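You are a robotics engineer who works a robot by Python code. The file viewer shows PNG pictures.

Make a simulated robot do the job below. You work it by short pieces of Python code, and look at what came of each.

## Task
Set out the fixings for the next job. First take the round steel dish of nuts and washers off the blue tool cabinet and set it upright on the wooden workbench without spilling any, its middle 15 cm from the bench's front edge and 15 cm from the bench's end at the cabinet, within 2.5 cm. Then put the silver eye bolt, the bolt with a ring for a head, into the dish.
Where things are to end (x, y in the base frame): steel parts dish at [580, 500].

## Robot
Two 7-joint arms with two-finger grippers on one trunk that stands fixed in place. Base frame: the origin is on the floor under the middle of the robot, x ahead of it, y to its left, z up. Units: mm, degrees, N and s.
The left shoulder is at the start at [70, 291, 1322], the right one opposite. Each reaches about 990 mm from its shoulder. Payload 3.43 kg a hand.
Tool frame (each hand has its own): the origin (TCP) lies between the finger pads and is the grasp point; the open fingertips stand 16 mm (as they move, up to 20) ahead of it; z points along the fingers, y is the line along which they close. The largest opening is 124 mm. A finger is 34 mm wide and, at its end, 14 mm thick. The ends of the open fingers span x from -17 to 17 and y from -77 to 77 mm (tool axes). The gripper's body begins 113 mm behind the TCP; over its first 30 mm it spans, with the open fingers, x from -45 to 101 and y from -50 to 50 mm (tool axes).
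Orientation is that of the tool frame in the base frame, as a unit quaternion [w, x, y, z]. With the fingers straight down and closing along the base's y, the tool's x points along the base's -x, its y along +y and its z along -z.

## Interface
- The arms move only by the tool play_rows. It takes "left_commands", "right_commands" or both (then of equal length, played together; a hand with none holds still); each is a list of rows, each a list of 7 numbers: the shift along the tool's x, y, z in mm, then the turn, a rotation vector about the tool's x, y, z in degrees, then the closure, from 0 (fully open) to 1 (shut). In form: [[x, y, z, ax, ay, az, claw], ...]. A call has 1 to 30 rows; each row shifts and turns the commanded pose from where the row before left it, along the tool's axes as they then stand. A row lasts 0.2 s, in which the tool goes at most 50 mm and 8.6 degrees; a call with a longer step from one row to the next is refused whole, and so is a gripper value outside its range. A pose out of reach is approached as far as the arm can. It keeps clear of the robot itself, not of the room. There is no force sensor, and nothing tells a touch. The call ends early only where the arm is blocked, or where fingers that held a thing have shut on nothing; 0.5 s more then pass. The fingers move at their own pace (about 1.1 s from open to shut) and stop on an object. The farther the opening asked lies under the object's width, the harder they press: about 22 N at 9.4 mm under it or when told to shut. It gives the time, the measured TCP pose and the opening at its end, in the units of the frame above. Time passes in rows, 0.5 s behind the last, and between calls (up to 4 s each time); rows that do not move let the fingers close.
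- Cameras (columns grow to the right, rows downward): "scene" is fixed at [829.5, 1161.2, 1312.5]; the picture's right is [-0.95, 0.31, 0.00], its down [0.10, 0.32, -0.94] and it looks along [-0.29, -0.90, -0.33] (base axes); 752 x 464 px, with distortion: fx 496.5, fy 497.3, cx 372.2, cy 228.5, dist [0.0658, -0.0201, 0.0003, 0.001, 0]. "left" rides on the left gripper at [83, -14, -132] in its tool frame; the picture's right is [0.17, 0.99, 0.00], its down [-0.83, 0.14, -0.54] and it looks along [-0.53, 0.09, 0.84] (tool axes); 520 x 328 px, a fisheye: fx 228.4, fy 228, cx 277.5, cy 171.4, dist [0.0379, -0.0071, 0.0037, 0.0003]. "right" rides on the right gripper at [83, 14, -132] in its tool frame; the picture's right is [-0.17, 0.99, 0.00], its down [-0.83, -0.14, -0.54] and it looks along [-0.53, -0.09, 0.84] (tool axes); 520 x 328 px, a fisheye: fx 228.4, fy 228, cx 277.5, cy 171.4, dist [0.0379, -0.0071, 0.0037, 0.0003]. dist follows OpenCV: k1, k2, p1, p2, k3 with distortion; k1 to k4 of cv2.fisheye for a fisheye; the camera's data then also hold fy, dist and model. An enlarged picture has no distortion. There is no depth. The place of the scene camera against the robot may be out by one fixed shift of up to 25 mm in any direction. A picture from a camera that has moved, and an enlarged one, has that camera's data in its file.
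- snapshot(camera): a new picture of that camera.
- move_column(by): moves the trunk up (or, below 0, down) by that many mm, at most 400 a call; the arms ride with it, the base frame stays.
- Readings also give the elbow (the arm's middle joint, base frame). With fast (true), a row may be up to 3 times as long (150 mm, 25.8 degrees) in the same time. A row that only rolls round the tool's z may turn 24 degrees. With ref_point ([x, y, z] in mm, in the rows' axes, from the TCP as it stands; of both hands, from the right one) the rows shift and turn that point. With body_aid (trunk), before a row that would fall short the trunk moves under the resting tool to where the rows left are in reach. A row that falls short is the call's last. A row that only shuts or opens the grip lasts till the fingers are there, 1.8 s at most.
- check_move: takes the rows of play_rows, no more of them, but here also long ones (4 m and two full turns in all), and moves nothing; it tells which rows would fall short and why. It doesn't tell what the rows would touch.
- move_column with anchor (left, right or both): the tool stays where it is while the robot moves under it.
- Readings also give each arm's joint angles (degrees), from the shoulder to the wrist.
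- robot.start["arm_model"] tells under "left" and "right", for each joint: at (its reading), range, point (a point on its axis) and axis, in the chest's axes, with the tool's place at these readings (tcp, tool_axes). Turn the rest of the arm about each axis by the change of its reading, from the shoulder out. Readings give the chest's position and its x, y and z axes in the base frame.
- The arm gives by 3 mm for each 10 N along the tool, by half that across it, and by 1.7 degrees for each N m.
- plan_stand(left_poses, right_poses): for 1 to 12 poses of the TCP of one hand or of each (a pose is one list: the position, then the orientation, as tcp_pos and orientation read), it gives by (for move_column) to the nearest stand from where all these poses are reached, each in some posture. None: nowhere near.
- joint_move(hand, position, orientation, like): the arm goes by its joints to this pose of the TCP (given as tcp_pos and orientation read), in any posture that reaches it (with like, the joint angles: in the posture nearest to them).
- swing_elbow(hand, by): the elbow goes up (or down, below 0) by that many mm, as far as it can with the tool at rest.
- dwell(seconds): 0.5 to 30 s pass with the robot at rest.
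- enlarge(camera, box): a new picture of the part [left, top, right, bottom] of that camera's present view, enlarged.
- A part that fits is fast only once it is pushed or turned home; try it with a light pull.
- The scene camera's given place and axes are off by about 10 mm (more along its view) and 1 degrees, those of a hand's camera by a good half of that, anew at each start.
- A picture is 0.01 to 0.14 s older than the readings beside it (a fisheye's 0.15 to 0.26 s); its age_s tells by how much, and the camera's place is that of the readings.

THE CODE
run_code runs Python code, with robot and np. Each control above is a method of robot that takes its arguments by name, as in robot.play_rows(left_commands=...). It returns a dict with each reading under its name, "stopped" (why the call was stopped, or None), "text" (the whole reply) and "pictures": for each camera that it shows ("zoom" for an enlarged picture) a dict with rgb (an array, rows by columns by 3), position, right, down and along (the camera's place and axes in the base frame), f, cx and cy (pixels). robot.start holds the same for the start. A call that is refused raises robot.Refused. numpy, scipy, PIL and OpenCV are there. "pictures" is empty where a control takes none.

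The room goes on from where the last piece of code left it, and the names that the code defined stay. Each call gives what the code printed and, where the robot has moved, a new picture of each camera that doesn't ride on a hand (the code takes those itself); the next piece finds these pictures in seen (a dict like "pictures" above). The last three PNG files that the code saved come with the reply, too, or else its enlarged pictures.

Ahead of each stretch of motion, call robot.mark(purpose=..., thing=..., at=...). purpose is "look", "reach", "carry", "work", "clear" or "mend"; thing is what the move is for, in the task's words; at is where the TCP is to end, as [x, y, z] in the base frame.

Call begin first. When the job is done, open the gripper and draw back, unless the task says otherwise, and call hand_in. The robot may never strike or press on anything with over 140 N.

Request:
begin()

```text
The code runs in /workdir/runs/start0.
clock: 0.0
left_tcp_pos: [415.1, 420.1, 1310.5]
left_orientation: [0.0, 0.001, 1.0, 0.0]
left_width: 124.2
left_joint angles: [17.0, 138.8, 30.2, 113.8, -79.8, 49.8, 135.9]
left_elbow: [139.6, 529.7, 1617.4]
right_tcp_pos: [430.4, 58.9, 1269.8]
right_orientation: [0.0, 0.0, 1.0, 0.0]
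right_width: 124.3
right_joint angles: [161.9, -5.5, -99.3, 89.6, -75.2, 46.5, -172.5]
right_elbow: [333.0, -221.9, 1595.8]
trunk travel left (down, up): [-476.0, 114.0]
chest position: [52.3, -0.8, 1330.4]
chest axes: [[0.9047, 0.0, -0.4261], [0.0, 1.0, 0.0], [0.4261, 0.0, 0.9047]]
at 0 s; pictures: scene
```

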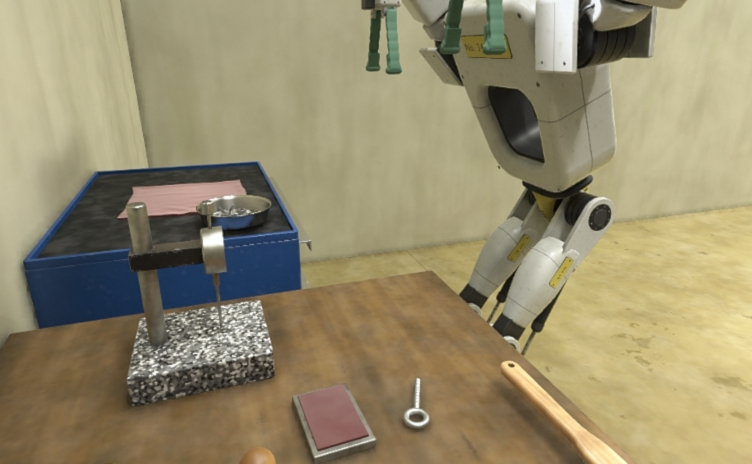

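```python
from PIL import Image
import cv2, json
print(robot.start.keys())
for k,v in robot.start.items():
    if k not in ('pictures',): print(k, v)
def save(p,name,scale=1):
    im=Image.fromarray(p['rgb'])
    if scale!=1: im=im.resize((int(im.width*scale),int(im.height*scale)),Image.LANCZOS)
    im.save(name)
def info(p): 
    return {k:v for k,v in p.items() if k!='rgb'}
S0=robot.start['pictures']['scene']; print(info(S0))
L0=robot.snapshot(camera='left')['pictures']['left']; print(info(L0))
R0=robot.snapshot(camera='right')['pictures']['right']; print(info(R0))
save(S0,'s.png',2);save(L0,'l.png',2);save(R0,'r.png',2)
```

```text
dict_keys(['stopped', 'text', 'clock', 'left_tcp_pos', 'left_orientation', 'left_width', 'left_joint angles', 'left_elbow', 'right_tcp_pos', 'right_orientation', 'right_width', 'right_joint angles', 'right_elbow', 'trunk travel left (down, up)', 'chest position', 'chest axes', 'pictures', 'arm_model'])
stopped None
text clock: 0.0
left_tcp_pos: [415.1, 420.1, 1310.5]
left_orientation: [0.0, 0.001, 1.0, 0.0]
left_width: 124.2
left_joint angles: [17.0, 138.8, 30.2, 113.8, -79.8, 49.8, 135.9]
left_elbow: [139.6, 529.7, 1617.4]
right_tcp_pos: [430.4, 58.9, 1269.8]
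right_orientation: [0.0, 0.0, 1.0, 0.0]
right_width: 124.3
right_joint angles: [161.9, -5.5, -99.3, 89.6, -75.2, 46.5, -172.5]
right_elbow: [333.0, -221.9, 1595.8]
trunk travel left (down, up): [-476.0, 114.0]
chest position: [52.3, -0.8, 1330.4]
chest axes: [[0.9047, 0.0, -0.4261], [0.0, 1.0, 0.0], [0.4261, 0.0, 0.9047]]
clock 0.0
left_tcp_pos [415.1, 420.1, 1310.5]
left_orientation [0.0, 0.001, 1.0, 0.0]
left_width 124.2
left_joint angles [17.0, 138.8, 30.2, 113.8, -79.8, 49.8, 135.9]
left_elbow [139.6, 529.7, 1617.4]
right_tcp_pos [430.4, 58.9, 1269.8]
right_orientation [0.0, 0.0, 1.0, 0.0]
right_width 124.3
right_joint angles [161.9, -5.5, -99.3, 89.6, -75.2, 46.5, -172.5]
right_elbow [333.0, -221.9, 1595.8]
trunk travel left (down, up) [-476.0, 114.0]
chest position [52.3, -0.8, 1330.4]
chest axes [[0.9047, 0.0, -0.4261], [0.0, 1.0, 0.0], [0.4261, 0.0, 0.9047]]
arm_model {'left': {'at': [17.03, 138.82, 30.16, 113.84, -79.78, 49.82, 135.89], 'range': [[-66.0, 170.0], [-23.0, 147.0], [-147.0, 147.0], [2.0, 144.0], [-84.0, 84.0], [-115.0, 115.0], [-172.0, 172.0]], 'point': [[20.0, 216.0, 0.0], [20.0, 291.0, 0.0], [-5.4, 367.0, 83.1], [-41.4, 532.2, 295.2], [169.6, 378.4, 387.0], [231.5, 421.1, 358.9], [255.0, 421.0, 309.1]], 'axis': [[0.0, -1.0, 0.0], [0.9561, 0.0, 0.2929], [0.2205, -0.6584, -0.7197], [0.6471, 0.6508, -0.3972], [-0.0933, -0.4494, -0.8884], [-0.6299, 0.7177, -0.2969], [-0.4262, 0.0001, 0.9046]], 'slides': [False, False, False, False, False, False, False], 'tcp': [336.0, 421.0, 137.3], 'tool_axes': [[-0.9046, -0.0004, -0.4262], [-0.0003, 1.0, -0.0003], [0.4262, -0.0001, -0.9046]]}, 'right': {'at': [161.95, -5.54, -99.32, 89.64, -75.2, 46.5, -172.46], 'range': [[-66.0, 170.0], [-23.0, 147.0], [-147.0, 147.0], [2.0, 144.0], [-84.0, 84.0], [-115.0, 115.0],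 [-172.0, 172.0]], 'point': [[20.0, -216.1, 0.0], [20.0, -291.0, 0.0], [55.6, -279.8, 109.2], [142.7, -222.3, 359.6], [187.3, 50.8, 353.0], [263.1, 58.5, 327.7], [286.6, 58.5, 277.9]], 'axis': [[0.0, -1.0, 0.0], [0.9508, 0.0, -0.3099], [0.3084, 0.0965, 0.9463], [-0.9431, 0.1612, 0.2909], [0.3076, 0.0903, 0.9472], [-0.1187, 0.9913, -0.0559], [0.4267, 0.0001, -0.9044]], 'slides': [False, False, False, False, False, False, False], 'tcp': [367.6, 58.5, 106.1], 'tool_axes': [[-0.9044, 0.0, -0.4267], [0.0, 1.0, 0.0001], [0.4267, 0.0001, -0.9044]]}}
{'position': array([ 829.5, 1161.2, 1312.5]), 'right': array([-0.9515,  0.3076,  0.    ]), 'down': array([ 0.103 ,  0.3186, -0.9423]), 'along': array([-0.2898, -0.8966, -0.3349]), 'f': 496.5, 'cx': 372.2, 'cy': 228.5, 'fy': 497.3, 'dist': array([ 0.0658, -0.0201,  0.0003,  0.001 ,  0.    ]), 'model': 'radial', 'age_s': 0.041}
{'position': array([ 333.3,  407.3, 1444.6]), 'right': array([-1.660e-01,  9.861e-01,  6.000e-04]), 'down': array([0.8303, 0.1395, 0.5395]), 'along': array([ 0.532 ,  0.0901, -0.8419]), 'f': 228.4, 'cx': 277.5, 'cy': 171.4, 'fy': 228.0, 'dist': array([ 0.0379, -0.0071,  0.0037,  0.0003]), 'model': 'fisheye', 'age_s': 0.181}
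{'position': array([ 346.5,   73.6, 1403.5]), 'right': array([1.671e-01, 9.860e-01, 4.000e-04]), 'down': array([ 0.8301, -0.1409,  0.5395]), 'along': array([ 0.5321, -0.0898, -0.842 ]), 'f': 228.4, 'cx': 277.5, 'cy': 171.4, 'fy': 228.0, 'dist': array([ 0.0379, -0.0071,  0.0037,  0.0003]), 'model': 'fisheye', 'age_s': 0.216}
at 0 s; pictures: s.png, l.png, r.png
```

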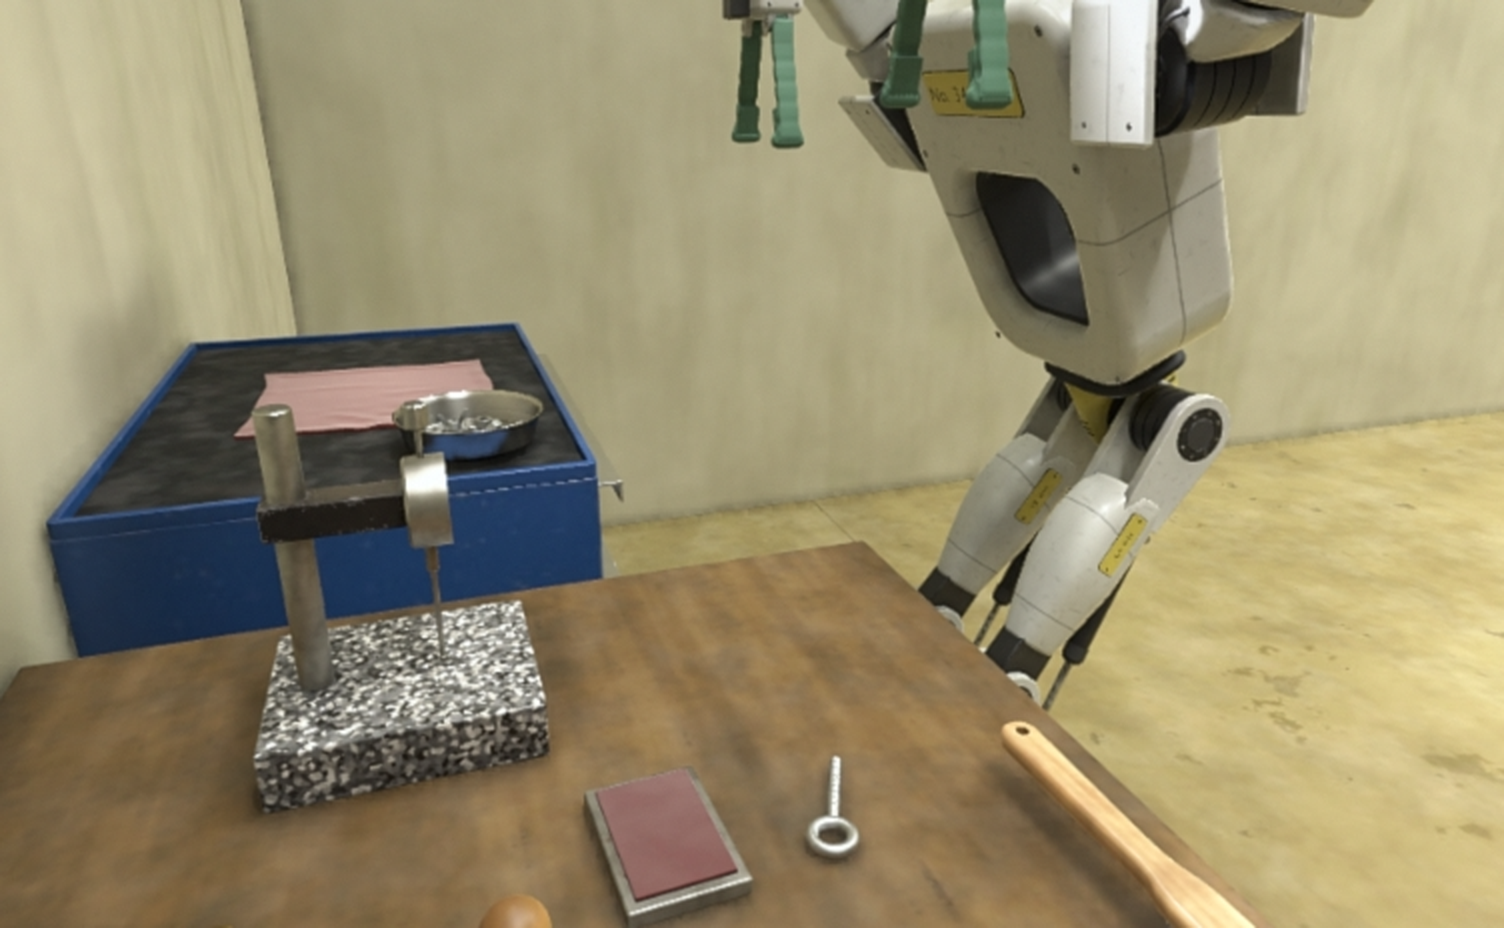

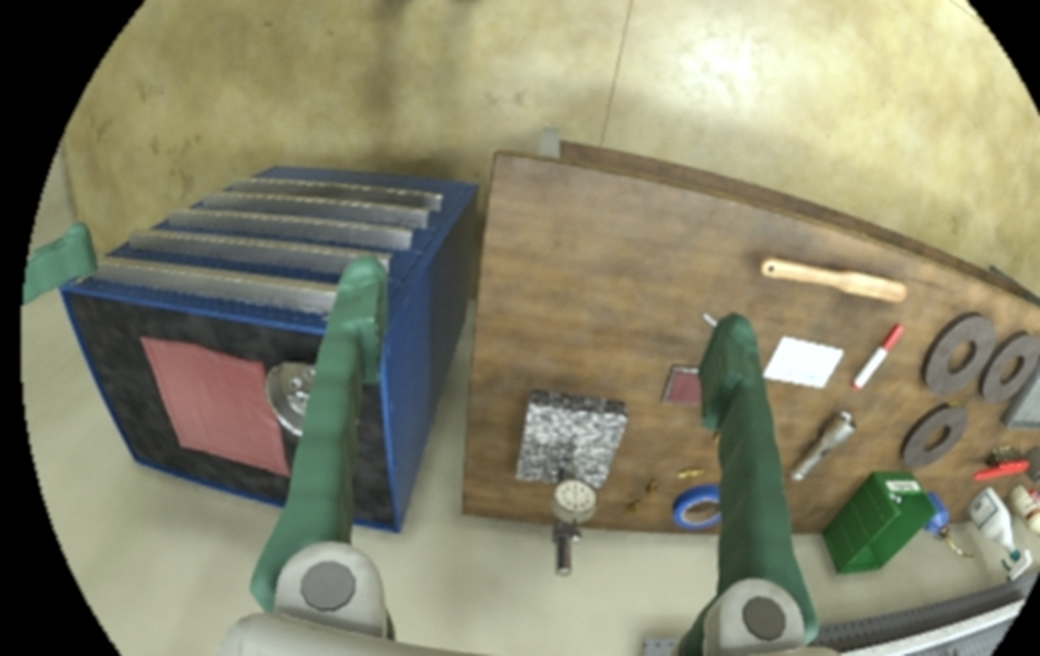

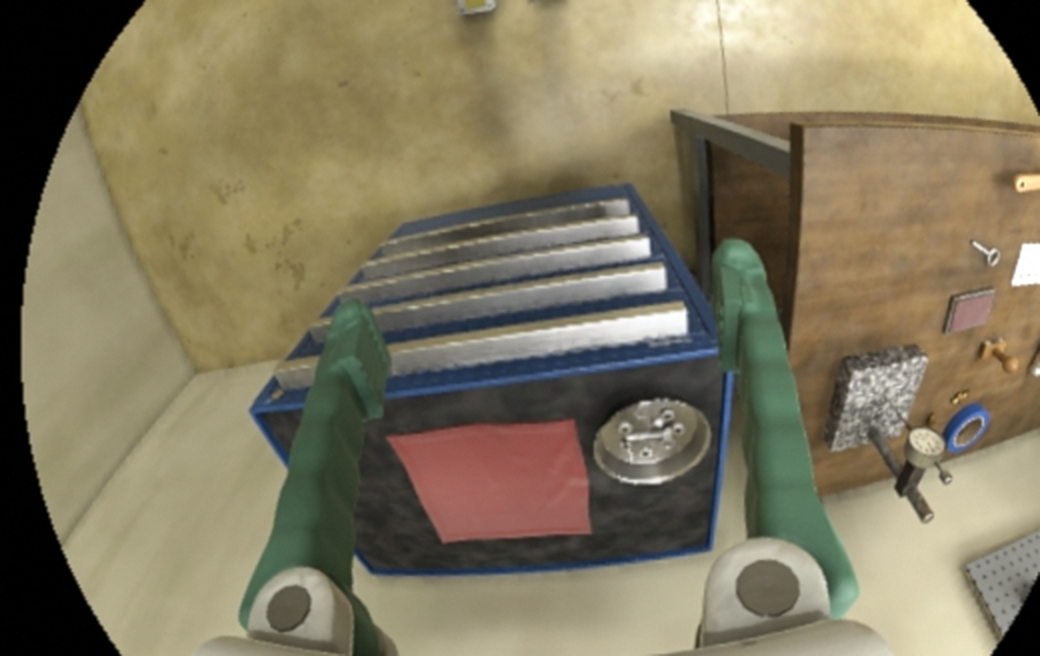

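```python
Z1=robot.enlarge(camera='scene',box=[185,180,285,245])['pictures']['zoom']; print(info(Z1),Z1['rgb'].shape)
Z2=robot.enlarge(camera='right',box=[285,185,370,255])['pictures']['zoom']; print(info(Z2),Z2['rgb'].shape)
Z3=robot.enlarge(camera='left',box=[115,165,200,235])['pictures']['zoom']; print(info(Z3),Z3['rgb'].shape)
save(Z1,'z1.png');save(Z2,'z2.png');save(Z3,'z3.png')
```

```text
{'position': array([ 829.5, 1161.2, 1312.5]), 'right': array([-0.9515,  0.3076,  0.    ]), 'down': array([ 0.103 ,  0.3186, -0.9423]), 'along': array([-0.2898, -0.8966, -0.3349]), 'f': 3517.1, 'cx': 1342.0, 'cy': 342.3, 'age_s': 0.041} (459, 752, 3)
{'position': array([ 346.5,   73.6, 1403.5]), 'right': array([1.671e-01, 9.860e-01, 4.000e-04]), 'down': array([ 0.8301, -0.1409,  0.5395]), 'along': array([ 0.5321, -0.0898, -0.842 ]), 'f': 1262.3, 'cx': -41.6, 'cy': -31.9, 'age_s': 0.216} (520, 520, 3)
{'position': array([ 333.3,  407.3, 1444.6]), 'right': array([-1.660e-01,  9.861e-01,  6.000e-04]), 'down': array([0.8303, 0.1395, 0.5395]), 'along': array([ 0.532 ,  0.0901, -0.8419]), 'f': 1009.0, 'cx': 874.2, 'cy': 105.3, 'age_s': 0.181} (520, 520, 3)
at 0 s; pictures: z1.png, z2.png, z3.png
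```

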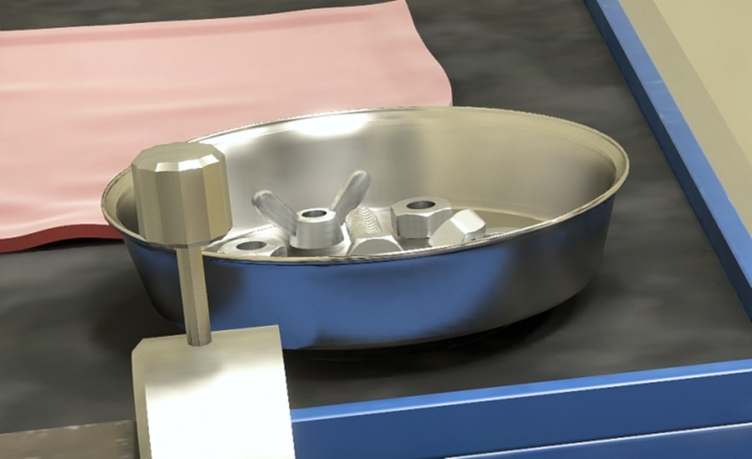

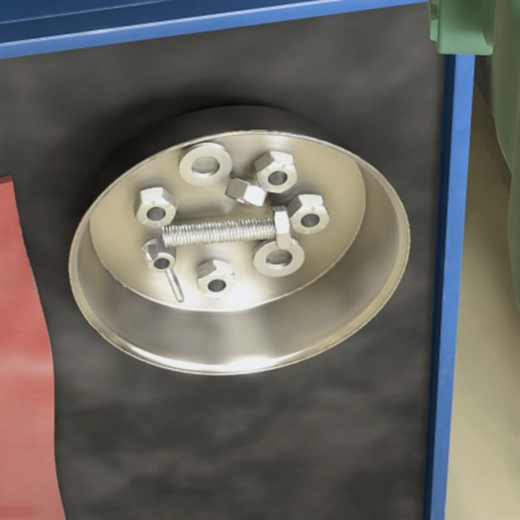

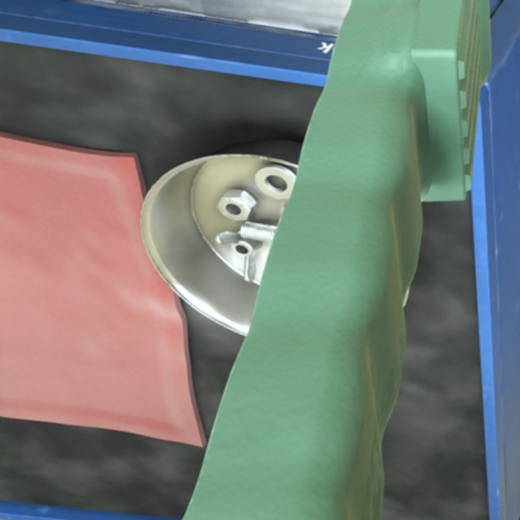

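```python
from scipy.optimize import least_squares
from scipy.spatial.transform import Rotation as Rot
def Kmat(p): return np.array([[p['f'],0,p['cx']],[0,p.get('fy',p['f']),p['cy']],[0,0,1.]])
def Rc(p): return np.stack([p['right'],p['down'],p['along']],1)
def ray(p,uv):
    uv=np.array(uv,float).reshape(-1,1,2)
    m=p.get('model')
    if m=='fisheye': n=cv2.fisheye.undistortPoints(uv,Kmat(p),np.array(p['dist']))
    elif m=='radial': n=cv2.undistortPoints(uv,Kmat(p),np.array(p['dist']))
    else: n=cv2.undistortPoints(uv,Kmat(p),None)
    n=n.reshape(-1,2); d=np.c_[n,np.ones(len(n))]@Rc(p).T
    d/=np.linalg.norm(d,axis=1)[:,None]
    return d if len(d)>1 else d[0]
def proj(p,X):
    X=np.array(X,float).reshape(-1,3)
    c=(X-p['position'])@Rc(p)
    m=p.get('model')
    if m=='fisheye': uv,_=cv2.fisheye.projectPoints(c.reshape(-1,1,3),np.zeros(3),np.zeros(3),Kmat(p),np.array(p['dist']))
    elif m=='radial': uv,_=cv2.projectPoints(c,np.zeros(3),np.zeros(3),Kmat(p),np.array(p['dist']))
    else: uv,_=cv2.projectPoints(c,np.zeros(3),np.zeros(3),Kmat(p),None)
    uv=uv.reshape(-1,2)
    return uv if len(uv)>1 else uv[0]
def onz(p,uv,z):
    d=np.atleast_2d(ray(p,uv)); t=(z-p['position'][2])/d[:,2]
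    r=p['position']+d*t[:,None]
    return r if len(r)>1 else r[0]
def tri(*obs):
    A=np.zeros((3,3));b=np.zeros(3)
    for p,uv in obs:
        d=ray(p,uv);M=np.eye(3)-np.outer(d,d);A+=M;b+=M@p['position']
    X=np.linalg.solve(A,b)
    res=[round(float(np.linalg.norm(np.cross(ray(p,uv),X-p['position']))),1) for p,uv in obs]
    return X.round(1),res
np.set_printoptions(suppress=True,precision=3,linewidth=150)
print('wingnut',tri((Z1,(315,213)),(Z2,(161,263)),(Z3,(242,249))))
print('wingnut LR',tri((Z2,(161,263)),(Z3,(242,249))))
print('nut',tri((Z1,(421,205)),(Z2,(155,213)),(Z3,(233,209))))
print('bench corner',tri((S0,(431.5,271)),(L0,(248.5,76)),(R0,(402,63))))
Z4=robot.enlarge(camera='scene',box=[370,365,470,440])['pictures']['zoom']
Z5=robot.enlarge(camera='right',box=[470,105,520,150])['pictures']['zoom']
Z6=robot.enlarge(camera='left',box=[325,140,390,205])['pictures']['zoom']
save(Z4,'z1.png');save(Z5,'z2.png');save(Z6,'z3.png')
```

```text
wingnut (array([802.8,  93. , 979.2]), [15.1, 7.2, 7.9])
wingnut LR (array([797.4,  94.9, 974.1]), [0.4, 0.4])
nut (array([771. ,  92.9, 978.9]), [15.1, 7.6, 7.5])
bench corner (array([429.9, 348.7, 902. ]), [13.5, 6.8, 8.6])
at 0 s; pictures: z1.png, z2.png, z3.png
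```

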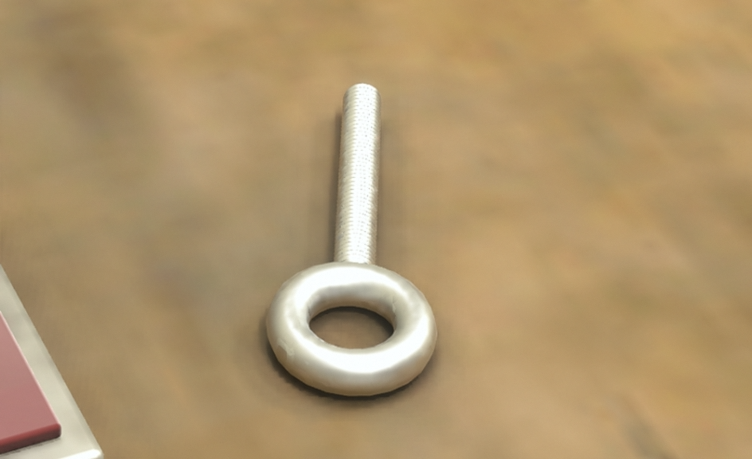

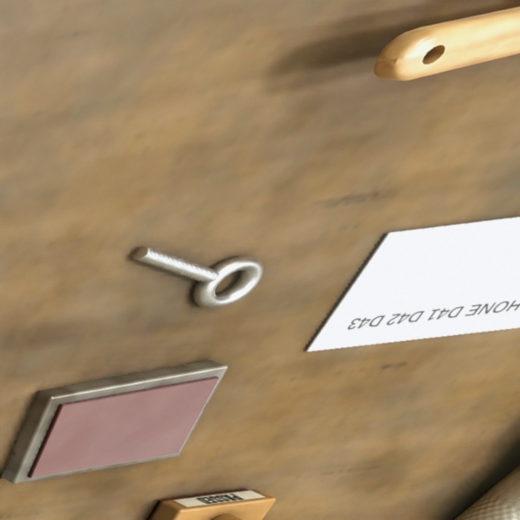

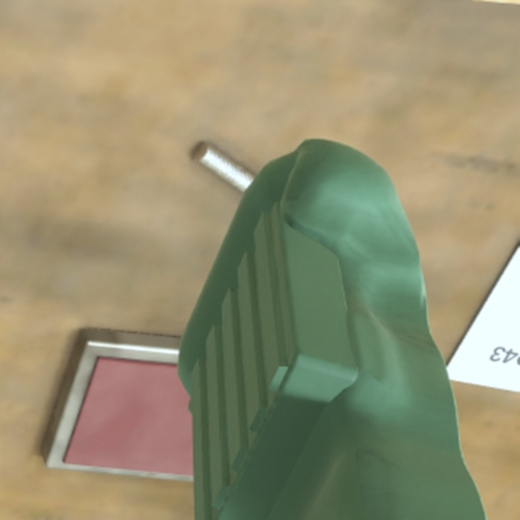

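```python
def zoom(cam,cx,cy,w,h=None):
    h=h or w
    W,H=(752,464) if cam=='scene' else (520,328)
    l=int(max(0,min(W-w,cx-w/2)));t=int(max(0,min(H-h,cy-h/2)))
    return robot.enlarge(camera=cam,box=[l,t,l+w,t+h])['pictures']['zoom']
Z7=zoom('scene',470,320,200,124)
Z8=zoom('right',405,70,60)
Z9=zoom('left',255,80,60)
save(Z7,'z1.png');save(Z8,'z2.png');save(Z9,'z3.png')
```

```text
at 0 s; pictures: z1.png, z2.png, z3.png
```

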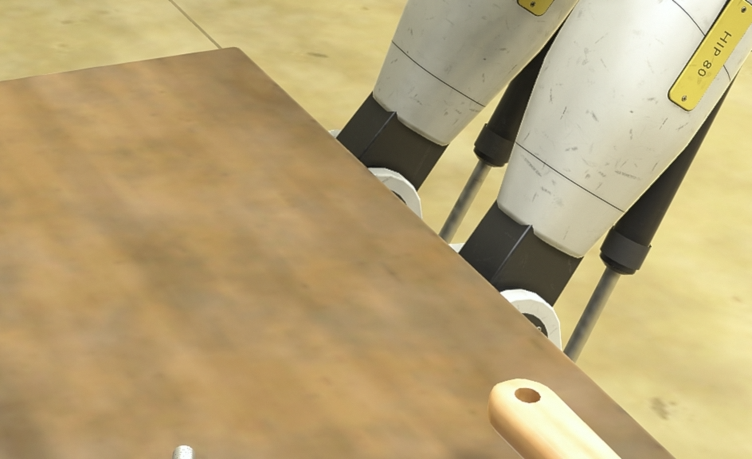

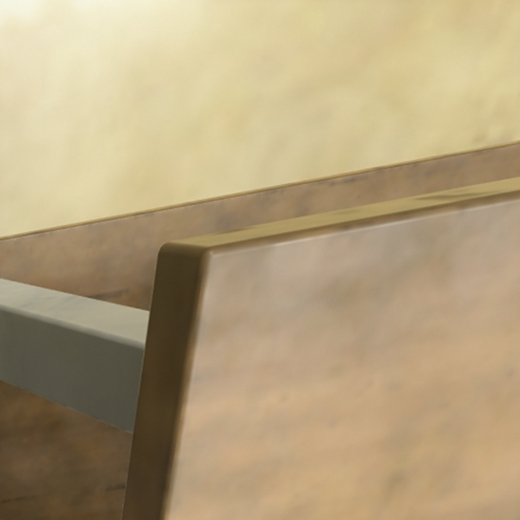

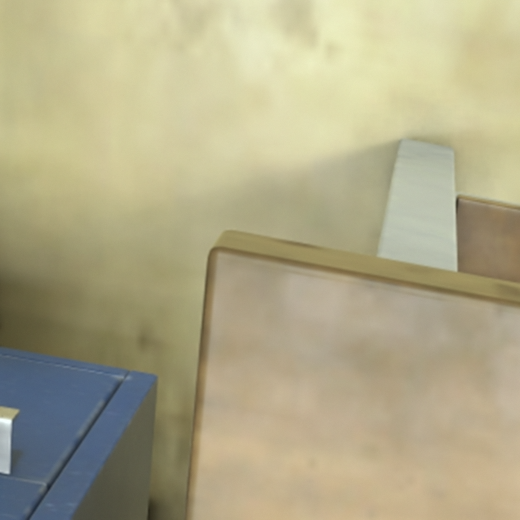

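```python
Z10=zoom('scene',200,305,360,222)
Z11=zoom('right',450,215,100)
Z12=zoom('left',285,240,110)
save(Z10,'z1.png');save(Z11,'z2.png');save(Z12,'z3.png')
```

```text
at 0 s; pictures: z1.png, z2.png, z3.png
```

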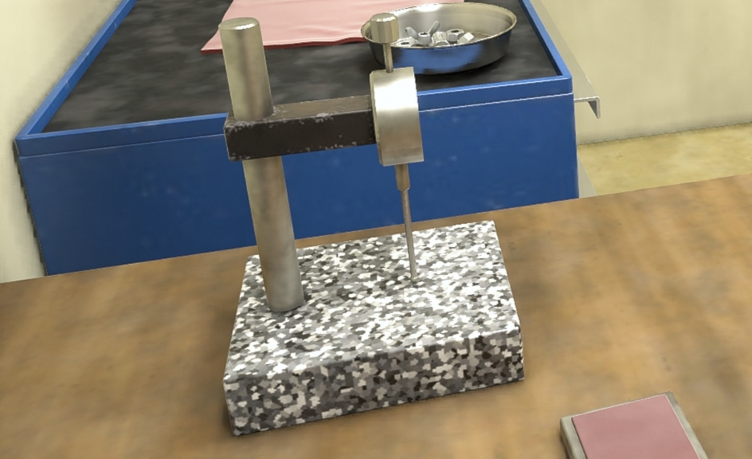

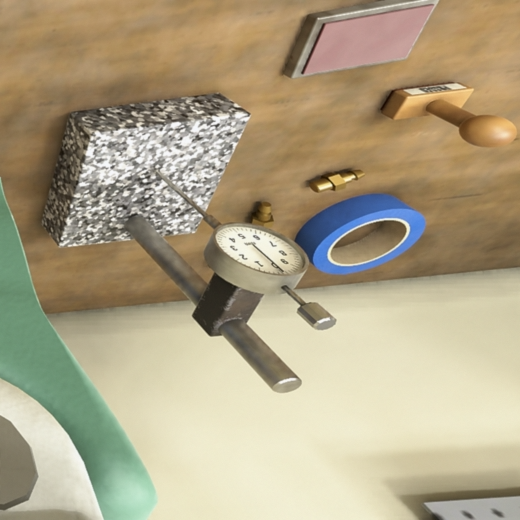

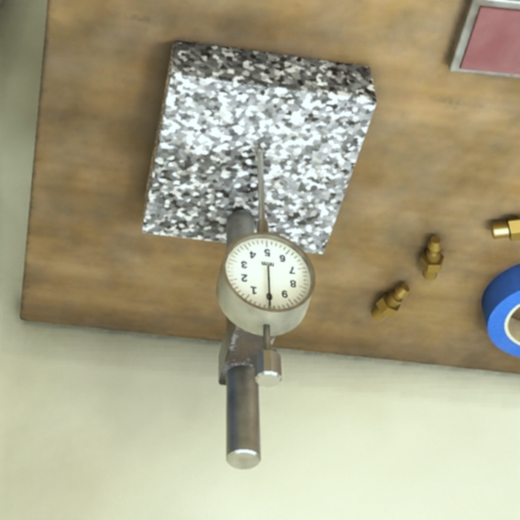

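```python
Z13=zoom('scene',435,50,162,100)
Z14=zoom('right',245,240,130)
Z15=zoom('left',105,205,110)
save(Z13,'z1.png');save(Z14,'z2.png');save(Z15,'z3.png')
```

```text
at 0 s; pictures: z1.png, z2.png, z3.png
```

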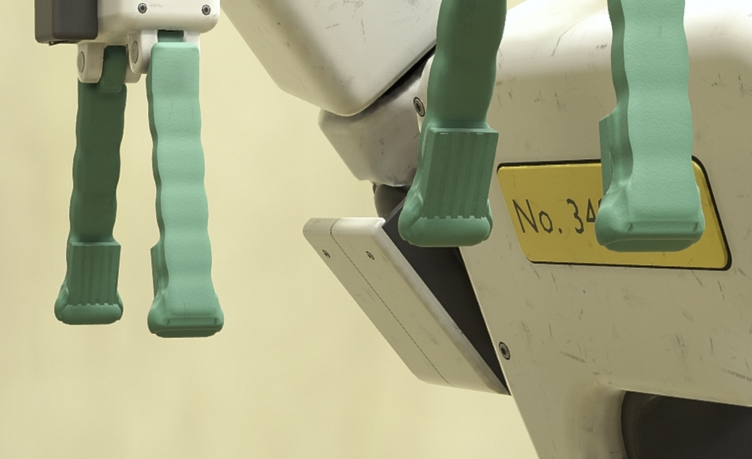

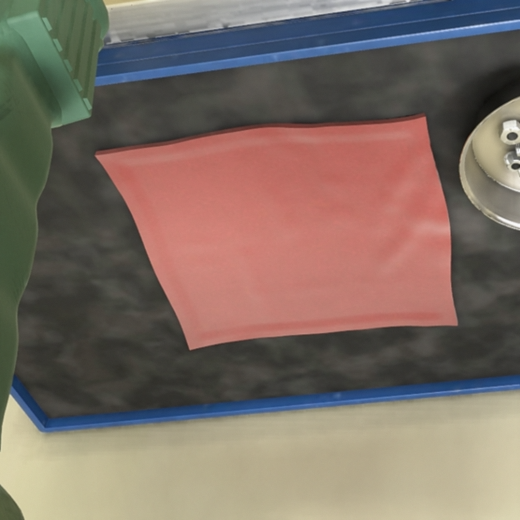

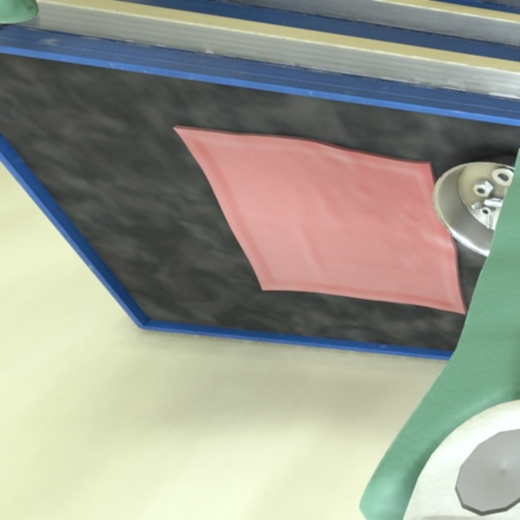

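```python
Z16=zoom('scene',165,215,300,185)
Z17=zoom('scene',335,420,140,86)
Z18=zoom('left',405,160,100)
save(Z16,'z1.png');save(Z17,'z2.png');save(Z18,'z3.png')
```

```text
at 0 s; pictures: z1.png, z2.png, z3.png
```

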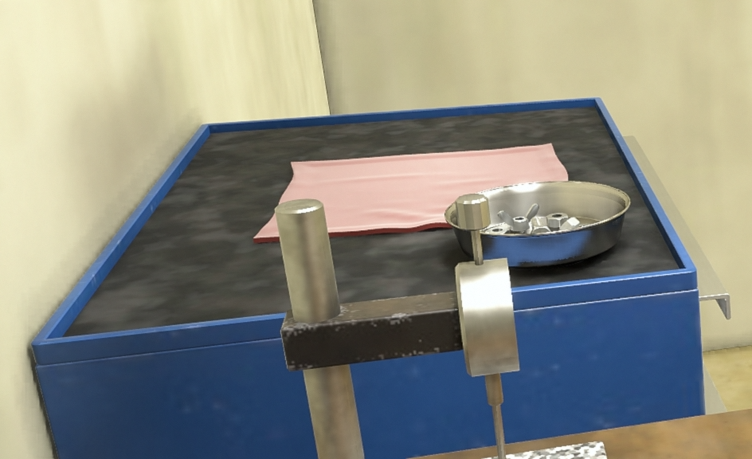

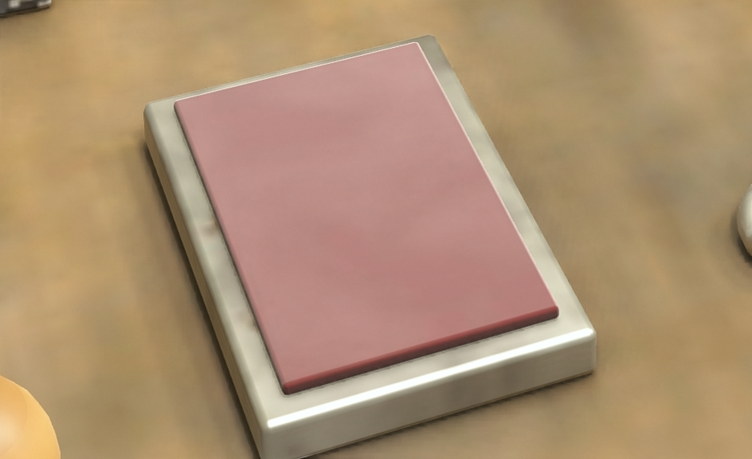

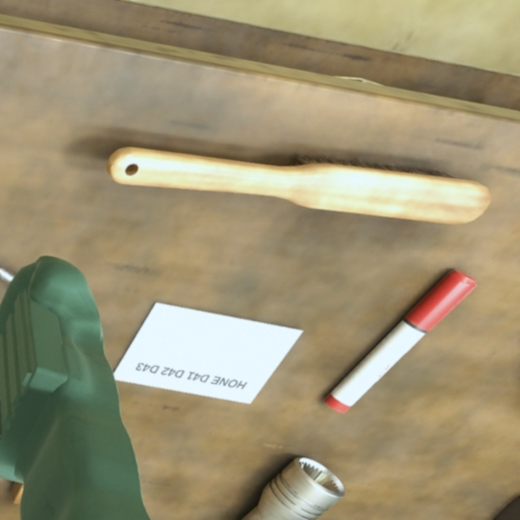

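```python
F1=zoom('left',182,160,76); F2=zoom('left',368,187,76)
F3=zoom('right',180,180,76); F4=zoom('right',372,152,76)
F5=zoom('scene',384,58,58,36); F6=zoom('scene',474,38,81,50)
Image.fromarray(np.hstack([F1['rgb'],F2['rgb']])).save('z1.png')
Image.fromarray(np.hstack([F3['rgb'],F4['rgb']])).save('z2.png')
Image.fromarray(np.vstack([F5['rgb'],F6['rgb']])).save('z3.png')
print(F5['rgb'].shape)
```

```text
(459, 752, 3)
at 0 s; pictures: z1.png, z2.png, z3.png
```

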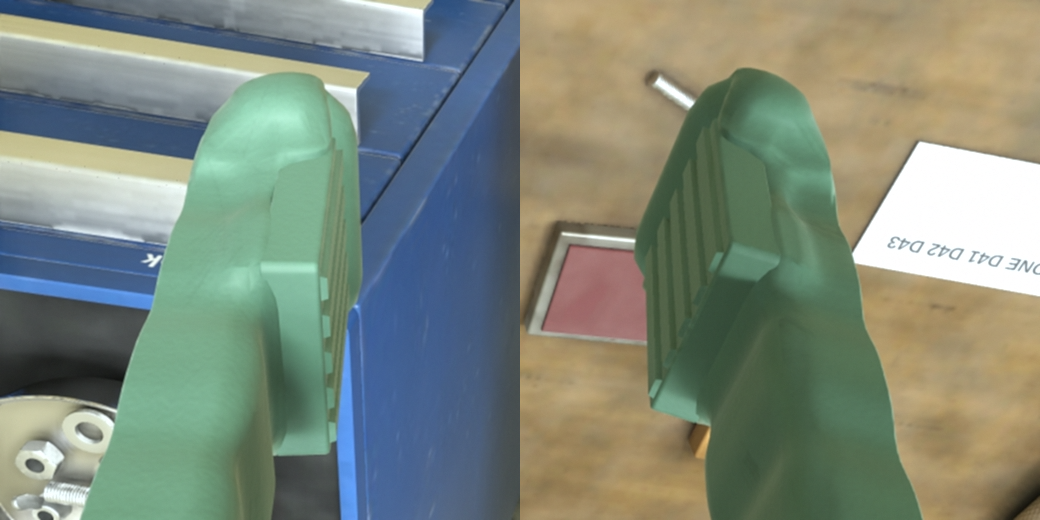

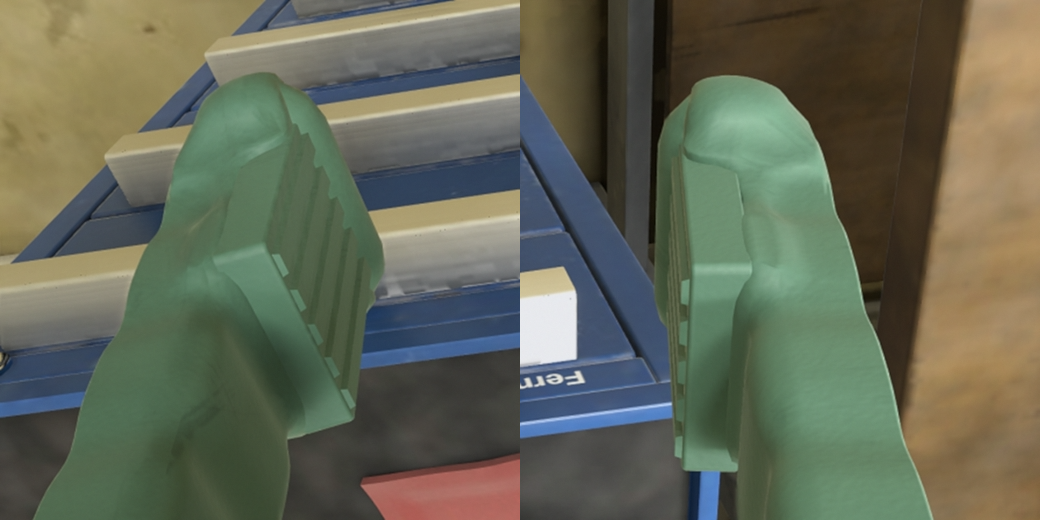

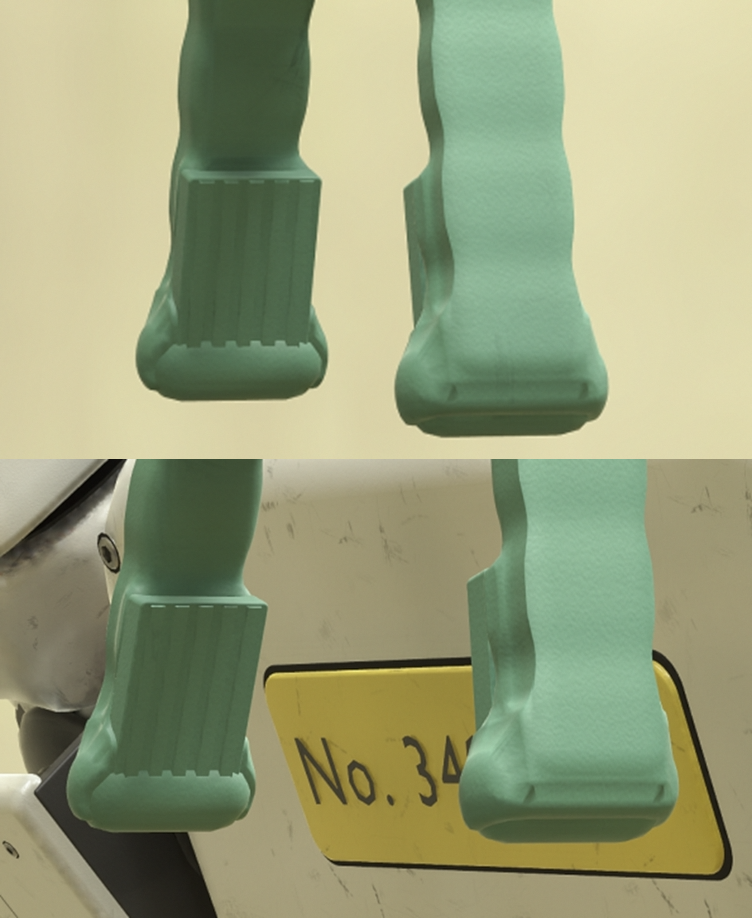

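```python
def q2R(q): return Rot.from_quat([q[1],q[2],q[3],q[0]]).as_matrix()
def R2q(R):
    q=Rot.from_matrix(R).as_quat(); return [float(q[3]),float(q[0]),float(q[1]),float(q[2])]
for p in [S0,Z1,Z4,Z7,Z10,Z13,Z16,Z17,F5,F6]: p['cam']='scene'
for p in [R0,Z2,Z5,Z8,Z11,Z14,F3,F4]: p['cam']='right'
for p in [L0,Z3,Z6,Z9,Z12,Z15,Z18,F1,F2]: p['cam']='left'
CAL={c:np.zeros(6) for c in ('scene','left','right')}
def cor(p,cal=None):
    cal=cal or CAL
    e=cal[p['cam']]; R=Rc(p); U,_,Vt=np.linalg.svd(R); R=U@Vt
    R2=R@Rot.from_rotvec(np.radians(e[3:])).as_matrix()
    q=dict(p); q['position']=p['position']+R@e[:3]; q['right'],q['down'],q['along']=R2.T
    return q
LM={
 'wing':[(Z1,(315,213)),(Z2,(161,263)),(Z3,(242,249))],
 'nut':[(Z1,(421,205)),(Z2,(155,213)),(Z3,(233,209))],
 'corner':[(Z7,(237,46.5)),(Z8,(208,250)),(Z9,(212,248))],
 'hole':[(Z7,(527,395)),(Z5,(434,55)),(Z18,(132,169.5))],
 'post':[(Z16,(299.5,206)),(Z11,(287.5,385)),(Z12,(243,459))],
 'knob':[(Z1,(178,154)),(Z11,(325,323)),(Z12,(268.5,379))],
 'cl1':[(Z16,(552,143.5)),(Z14,(95.5,155)),(Z15,(173.5,127.5))],
 'cl2':[(Z16,(291,162)),(Z14,(190,350)),(Z15,(262,290))],
 'cl3':[(Z16,(253,238)),(Z14,(457.5,325.5)),(Z15,(464,313))],
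 'cl4':[(Z14,(426,117)),(Z15,(430,164))],
 'ink1':[(Z17,(418,43)),(Z5,(62,405)),(Z6,(99,358))],
 'ink2':[(Z17,(176,101)),(Z5,(33,478)),(Z6,(64,463))],
 'ink3':[(Z17,(557,306)),(Z5,(219,378))],
 'ink4':[(Z17,(284,383)),(Z5,(178,455))],
 'pap1':[(Z5,(388,233)),(Z18,(156.5,303))],
 'pap2':[(Z5,(307,351)),(F2,(853-520,263))],
 'cabc':[(Z16,(204,124.5)),(Z14,(44,432)),(Z15,(141,329))],
 'cabn':[(Z16,(696,270)),(F1,(357,308))],
}
st=robot.start
TL=(np.array(st['left_tcp_pos']),q2R(st['left_orientation'])); TR=(np.array(st['right_tcp_pos']),q2R(st['right_orientation']))
# pad rear corners: (pic, uv, tool pose, sx, sy)
PADS=[(F1,(319,265),TL,1,-1),(F1,(329,454),TL,-1,-1),(F2,(731-520,246),TL,1,1),(F2,(651-520,408),TL,-1,1),
      (F3,(266,247),TR,1,-1),(F3,(353,420),TR,-1,-1),(F4,(692-520,267),TR,1,1),(F4,(683-520,470),TR,-1,1),
      (F5,(321,179),TR,1,-1),(F5,(187,179),TR,-1,-1),(F5,(404,186),TR,-1,1),
      (F6,(267,603-459),TL,1,-1),(F6,(139,602-459),TL,-1,-1),(F6,(468,579-459),TL,-1,1)]
def ang(p,uv,X):
    d=ray(p,uv); v=X-p['position']; v/=np.linalg.norm(v)
    return np.cross(d,v)
def BA(LM,PADS,verbose=True):
    names=list(LM)
    x0=np.r_[np.zeros(18),[13,63,-25],np.concatenate([tri(*LM[n])[0] for n in names])]
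    def f(x):
        cal={'scene':x[:6],'left':x[6:12],'right':x[12:18]}
        r=[x[:3]/15,x[3:6]/0.8,x[6:9]/4,x[9:12]/0.5,x[12:15]/4,x[15:18]/0.5,[(x[19]-63)/2]]
        P=x[21:].reshape(-1,3)
        cache={}
        def C(p):
            if id(p) not in cache: cache[id(p)]=cor(p,cal)
            return cache[id(p)]
        for n,X in zip(names,P):
            for p,uv in LM[n]: r.append(ang(C(p),uv,X)/p.get('sig',0.001))
            if n=='corner': r.append((X[:2]-[431,351])/3)
        for p,uv,T,sx,sy in PADS:
            X=T[0]+T[1]@np.array([sx*x[18],sy*x[19],x[20]])
            r.append(ang(C(p),uv,X)/(0.001 if p['cam']=='scene' else 0.003))
        return np.concatenate(r)
    s=least_squares(f,x0,loss='soft_l1')
    x=s.x; sd=np.sqrt(np.diag(np.linalg.inv(s.jac.T@s.jac)))
    cal={'scene':x[:6],'left':x[6:12],'right':x[12:18]}
    P=dict(zip(names,x[21:].reshape(-1,3)))
    if verbose:
        print('cost',s.cost,len(s.fun)); print(cal); print(sd[:21]); print('pad',x[18:21])
        for i,n in enumerate(names): print(n,P[n].round(1),sd[21+3*i:24+3*i].round(1),tri(*[(cor(p,cal),uv) for p,uv in LM[n]])[1])
    return cal,P
CAL,P=BA(LM,PADS)
for p,T in ((L0,TL),(R0,TR)): print(T[1].T@(p['position']-T[0]), T[1].T@(cor(p)['position']-T[0]))
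```

```text
cost 22.35160495224286 207
{'scene': array([ 6.085,  3.179, 10.508, -0.241,  0.503,  0.33 ]), 'left': array([ 0.382, -2.431, -3.756, -0.418, -0.092, -0.362]), 'right': array([ 5.013,  5.342,  4.433, -0.038, -0.176, -0.063])}
[2.864 5.358 3.794 0.151 0.168 0.257 0.402 2.545 3.81  0.271 0.111 0.108 0.426 2.534 3.829 0.281 0.133 0.106 0.205 0.445 4.561]
pad [ 12.26   55.566 -23.335]
wing [794.9  96.7 983.6] [2.1 1.2 5.2] [0.2, 0.4, 0.4]
nut [763.8  96.6 983. ] [2.  1.1 5.1] [0.1, 0.3, 0.4]
corner [429.8 350.6 900. ] [2.1 0.9 4.8] [0.4, 0.3, 0.3]
hole [495.6 714.5 940.6] [2.3 1.7 4.9] [0.2, 0.2, 0.3]
post [ 907.   518.  1129.2] [2.5 1.2 5.3] [0.2, 0.3, 0.3]
knob [ 827.3  518.2 1125.4] [2.3 1.1 5.2] [0.2, 0.4, 0.2]
cl1 [ 744.5 -228.1  968. ] [2.2 2.3 5.3] [0.5, 0.4, 0.4]
cl2 [1010.  -236.1  968.1] [2.8 2.6 5.8] [0.2, 0.1, 0.2]
cl3 [1013.5   25.8  967.7] [2.7 1.8 5.7] [0.3, 0.7, 0.9]
cl4 [750.   34.7 965.8] [2.4 1.3 5.3] [0.1, 0.1]
ink1 [692.  650.9 913.9] [2.7 1.5 5.2] [0.2, 0.2, 0.1]
ink2 [748.8 654.2 914.6] [2.8 1.6 5.3] [0.2, 0.5, 0.5]
ink3 [687.7 741.3 914.1] [2.8 1.9 5.3] [0.1, 0.1]
ink4 [744.7 744.3 914.7] [2.9 1.9 5.4] [0.6, 0.6]
pap1 [609.5 807.  901. ] [3.2 3.4 6. ] [0.1, 0.1]
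pap2 [687.7 809.2 898.2] [3.6 3.6 6.2] [0.4, 0.4]
cabc [1122.3 -433.9  972.9] [3.3 3.6 6.2] [0.5, 0.2, 0.7]
cabn [664.9 240.5 963.5] [2.7 1.5 5.7] [4.6, 4.6]
[  81.774  -12.964 -134.1  ] [  85.854  -13.272 -135.951]
[  83.9   14.7 -133.7] [  76.269   18.491 -132.852]
at 0 s; pictures: none, as the robot has not moved
```

```python
LM.pop('cabn')
rimZ1=[(102,203),(107,185),(125,169),(200,138),(260,122),(330,111),(400,106),(470,107),(540,114),(590,128),(620,146),(629,165),(618,189),(585,211),(530,231),(470,247),(400,259),(330,265),(260,264),(150,249),(115,228)]
rimZ2=[(68,268),(74,235),(92,203),(125,171),(170,146),(215,133),(260,130),(310,137),(360,157),(395,190),(410,235),(400,278),(370,317),(325,350),(275,370),(225,375),(170,368),(120,348),(83,313)]
rimZ3=[(140,222),(147,194),(170,170),(205,156),(245,153),(285,160),(146,250),(170,286),(205,315),(240,333)]
def fitcircle(obs,x0):
    def f(x):
        r=[]
        for p,pts in obs:
            X=onz(cor(p),pts,x[2]); 
            th=np.linspace(0,2*np.pi,2000); C=np.c_[x[0]+x[3]*np.cos(th),x[1]+x[3]*np.sin(th),np.full(len(th),x[2])]
            uv=proj(cor(p),C)
            d=np.linalg.norm(uv[None]-np.array(pts)[:,None],axis=2).min(1)
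            sg=np.sign(np.linalg.norm(X[:,:2]-x[:2],axis=1)-x[3])
            r.append(d*sg)
        return np.concatenate(r)
    s=least_squares(f,x0,diff_step=1e-4); return s.x,np.abs(s.fun).max()
rim,e=fitcircle([(Z1,rimZ1),(Z2,rimZ2),(Z3,rimZ3)],[775,125,1000,78]); print('rim',rim,e)
floorZ2=[(90,225),(97,257),(120,284),(160,303),(215,311),(260,305),(310,283),(345,252),(364,212),(363,180)]
botZ1=[(160,315),(300,349),(380,347),(460,334),(530,314),(580,290)]
for z in (960,963,966,969):
    X=onz(cor(Z2),floorZ2,z); A=np.c_[2*X[:,:2],np.ones(len(X))]; s=np.linalg.lstsq(A,(X[:,:2]**2).sum(1),rcond=None)[0]; print(z,s[:2],np.sqrt(s[2]+s[0]**2+s[1]**2), np.linalg.norm(onz(cor(Z1),botZ1,z)[:,:2]-rim[:2],axis=1))
print('ring',tri((cor(Z4),(351,326)),(cor(Z5),(228,282))))
print('tip',tri((cor(Z4),(362,97)),(cor(Z5),(139,254)),(cor(Z6),(200,151))))
print('ring L/R',onz(cor(Z4),[(266,326),(437,332),(308,325),(394,328),(340,170),(378,172)],905))
def totool(p,T):
    q=cor(p); r=dict(q); r['position']=T[1].T@(q['position']-T[0])
    for k in('right','down','along'): r[k]=T[1].T@q[k]
    return r
def onx(p,uv,x):
    d=ray(p,uv); return p['position']+d*(x-p['position'][0])/d[0]
for p,T,uvs in ((F1,TL,[(319,265),(333,148),(262,264),(278,175)]),(F2,TL,[(211,246),(203,140)]),(F3,TR,[(266,247),(290,140)]),(F4,TR,[(172,267),(164,155)])):
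    print([onx(totool(p,T),uv,12.3).round(1) for uv in uvs])
print([onx(totool(L0,TL),uv,x).round(1) for uv in [(164,293),(382.5,309)] for x in (15,20)])
```

```text
rim [ 779.451  129.241 1002.289   75.217] 4.288106126504827
960 [793.393 130.572] 65.29324105468027 [66.533 32.959 27.715 31.236 43.575 58.859]
963 [790.416 130.212] 64.85072723660086 [63.852 39.361 36.363 37.95  46.172 57.884]
966 [787.439 129.852] 64.40821341853868 [62.391 46.517 45.016 45.346 50.203 58.291]
969 [784.462 129.491] 63.96569960047238 [62.238 54.127 53.67  53.139 55.355 60.053]
ring (array([624.7, 724.7, 904.4]), [0.2, 0.2])
tip (array([596. , 662.2, 904.6]), [0.3, 0.5, 0.3])
ring L/R [[640.181 720.136 905.   ]
 [610.657 731.805 905.   ]
 [632.66  722.393 905.   ]
 [617.794 728.265 905.   ]
 [609.484 683.036 905.   ]
 [602.532 686.039 905.   ]]
[array([ 12.3, -55.5, -23.4]), array([ 12.3, -62.6,   2. ]), array([ 12.3, -60.6, -24.7]), array([ 12.3, -65.8,  -6.4])]
[array([ 12.3,  55.4, -23.5]), array([12.3, 62.5, -0.2])]
[array([ 12.3, -55.3, -23.7]), array([ 12.3, -62.4,   0.8])]
[array([ 12.3,  55.6, -23.2]), array([12.3, 62.6,  1.8])]
[array([  15. ,  -37.6, -106.3]), array([  20. ,  -35.9, -108.4]), array([  15. ,   37.4, -106.1]), array([  20. ,   33.8, -108.2])]
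at 0 s; pictures: none, as the robot has not moved
```

```python
for n,uv,z in [('washer',(205,164),977),('nutA',(276,175),982),('nutB',(155,213),982),('nutC',(311,219),982),('nutD',(245,191),982),('washer2',(278,257),977),('nutE',(216,284),982),('wing',(161,263),983)]:
    X=onz(cor(Z2),uv,z); d=X[:2]-rim[:2]; print(n,X.round(1),'r',np.linalg.norm(d).round(1),'az',np.degrees(np.arctan2(d[1],d[0])).round())
def toolR(az,tilt=0,flip=False):
    # +y of the tool toward azimuth az; body leans toward az by tilt
    a=np.radians(az);t=np.radians(tilt); u=np.array([np.cos(a),np.sin(a),0]); k=np.array([0,0,1.])
    z=-(np.cos(t)*k+np.sin(t)*u); y=np.cos(t)*u-np.sin(t)*k
    if flip: y=-y
    return np.stack([np.cross(y,z),y,z],1)
def rows_from(poses,start,claws):
    p,R=start; rows=[]
    for (p2,R2),c in zip(poses,claws):
        d=R.T@(np.array(p2)-p); w=np.degrees(Rot.from_matrix(R.T@R2).as_rotvec())
        rows.append([float(v) for v in (*d,*w,c)]); p,R=np.array(p2,float),R2
    return rows
def interp(A,B,s):
    w=Rot.from_matrix(A[1].T@B[1]).as_rotvec()
    return (A[0]+(B[0]-A[0])*s, A[1]@Rot.from_rotvec(w*s).as_matrix())
def U(az): return np.array([np.cos(np.radians(az)),np.sin(np.radians(az)),0])
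for flip in (False,True):
  for az in (100,120,135,155,180):
    R=toolR(az,32,flip)
    g=np.r_[rim[:2],990]+70*U(az); t=np.array([580,500,926])+70*U(az)
    poses=[(g-60*R[:,2],R),(g,R),(g+[0,0,50],R),(t+[0,0,90],R),(t,R),(t-80*R[:,2],R),(np.array([610,690,980]),toolR(155,0,flip)),(np.array([610,690,918]),toolR(155,0,flip)),(np.array([580,500,980]),toolR(155,0,flip))]
    r=robot.check_move(left_commands=rows_from(poses,TL,[0]*len(poses)))
    print(flip,az,r['text'])
Za=zoom('scene',250,213,54,34); Za['cam']='scene'; save(Za,'z1.png')
g=(np.clip(Za['rgb']/255.,0,1)**0.45*255).astype(np.uint8); Image.fromarray(g).save('z2.png')
```

```text
washer [743.5 121.2 977. ] r 36.9 az -167.0
nutA [750.5 151.2 982. ] r 36.3 az 143.0
nutB [764.5  96.5 982. ] r 36.0 az -115.0
nutC [779.9 165.9 982. ] r 36.7 az 89.0
nutD [757.8 137.2 982. ] r 23.1 az 160.0
washer2 [806.9 151.2 977. ] r 35.2 az 39.0
nutE [814.6 121.  982. ] r 36.1 az -13.0
wing [795.5  96.5 983. ] r 36.4 az -64.0
False 100 left hand would fall short: row 1, 2, 3, 4, 9 (row 1: joint 2 at its end (1 is at the shoulder); short by 71.0 mm and 5.0 degrees; another posture of the arm reaches the last pose; with body_aid the robot looks for a place from which the rows are in reach)
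False 120 left hand would fall short: row 2, 3, 9 (row 2: joint 1, 2 at its end (1 is at the shoulder); short by 11.0 mm and 0.0 degrees; another posture of the arm reaches the last pose; with body_aid the robot looks for a place from which the rows are in reach)
False 135 left hand would fall short: row 1, 2, 3, 4, 9 (row 1: joint 5, 7 at its end (1 is at the shoulder); short by 157.0 mm and 19.0 degrees; another posture of the arm reaches the last pose; with body_aid the robot looks for a place from which the rows are in reach)
False 155 left hand would fall short: row 1, 2, 3, 4, 5, 6, 9 (row 1: joint 5, 7 at its end (1 is at the shoulder); short by 302.0 mm and 47.0 degrees; another posture of the arm reaches the last pose; with body_aid the robot looks for a place from which the rows are in reach)
False 180 left hand would fall short: row 1, 2, 3, 4, 5, 6, 7, 9 (row 1: joint 5, 7 at its end (1 is at the shoulder); short by 362.0 mm and 72.0 degrees; another posture of the arm reaches the last pose; with body_aid the robot looks for a place from which the rows are in reach)
True 100 left hand would fall short: row 1, 2, 3, 4 (row 1: joint 2 at its end (1 is at the shoulder); short by 34.0 mm and 13.0 degrees; another posture of the arm reaches the last pose; with body_aid the robot looks for a place from which the rows are in reach)
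True 120 left hand would fall short: row 2, 3 (row 2: joint 1, 2 at its end (1 is at the shoulder); short by 10.0 mm and 0.0 degrees; another posture of the arm reaches the last pose; with body_aid the robot looks for a place from which the rows are in reach)
True 135 every row is in reach
True 155 left hand would fall short: row 2, 3 (row 2: joint 1, 2 at its end (1 is at the shoulder); short by 11.0 mm and 0.0 degrees; another posture of the arm reaches the last pose; with body_aid the robot looks for a place from which the rows are in reach)
True 180 left hand would fall short: row 1, 2, 3, 4 (row 1: joint 2, 5 at its end (1 is at the shoulder); short by 202.0 mm and 40.0 degrees; another posture of the arm reaches the last pose; with body_aid the robot looks for a place from which the rows are in reach)
at 0 s; pictures: scene, z1.png, z2.png
```

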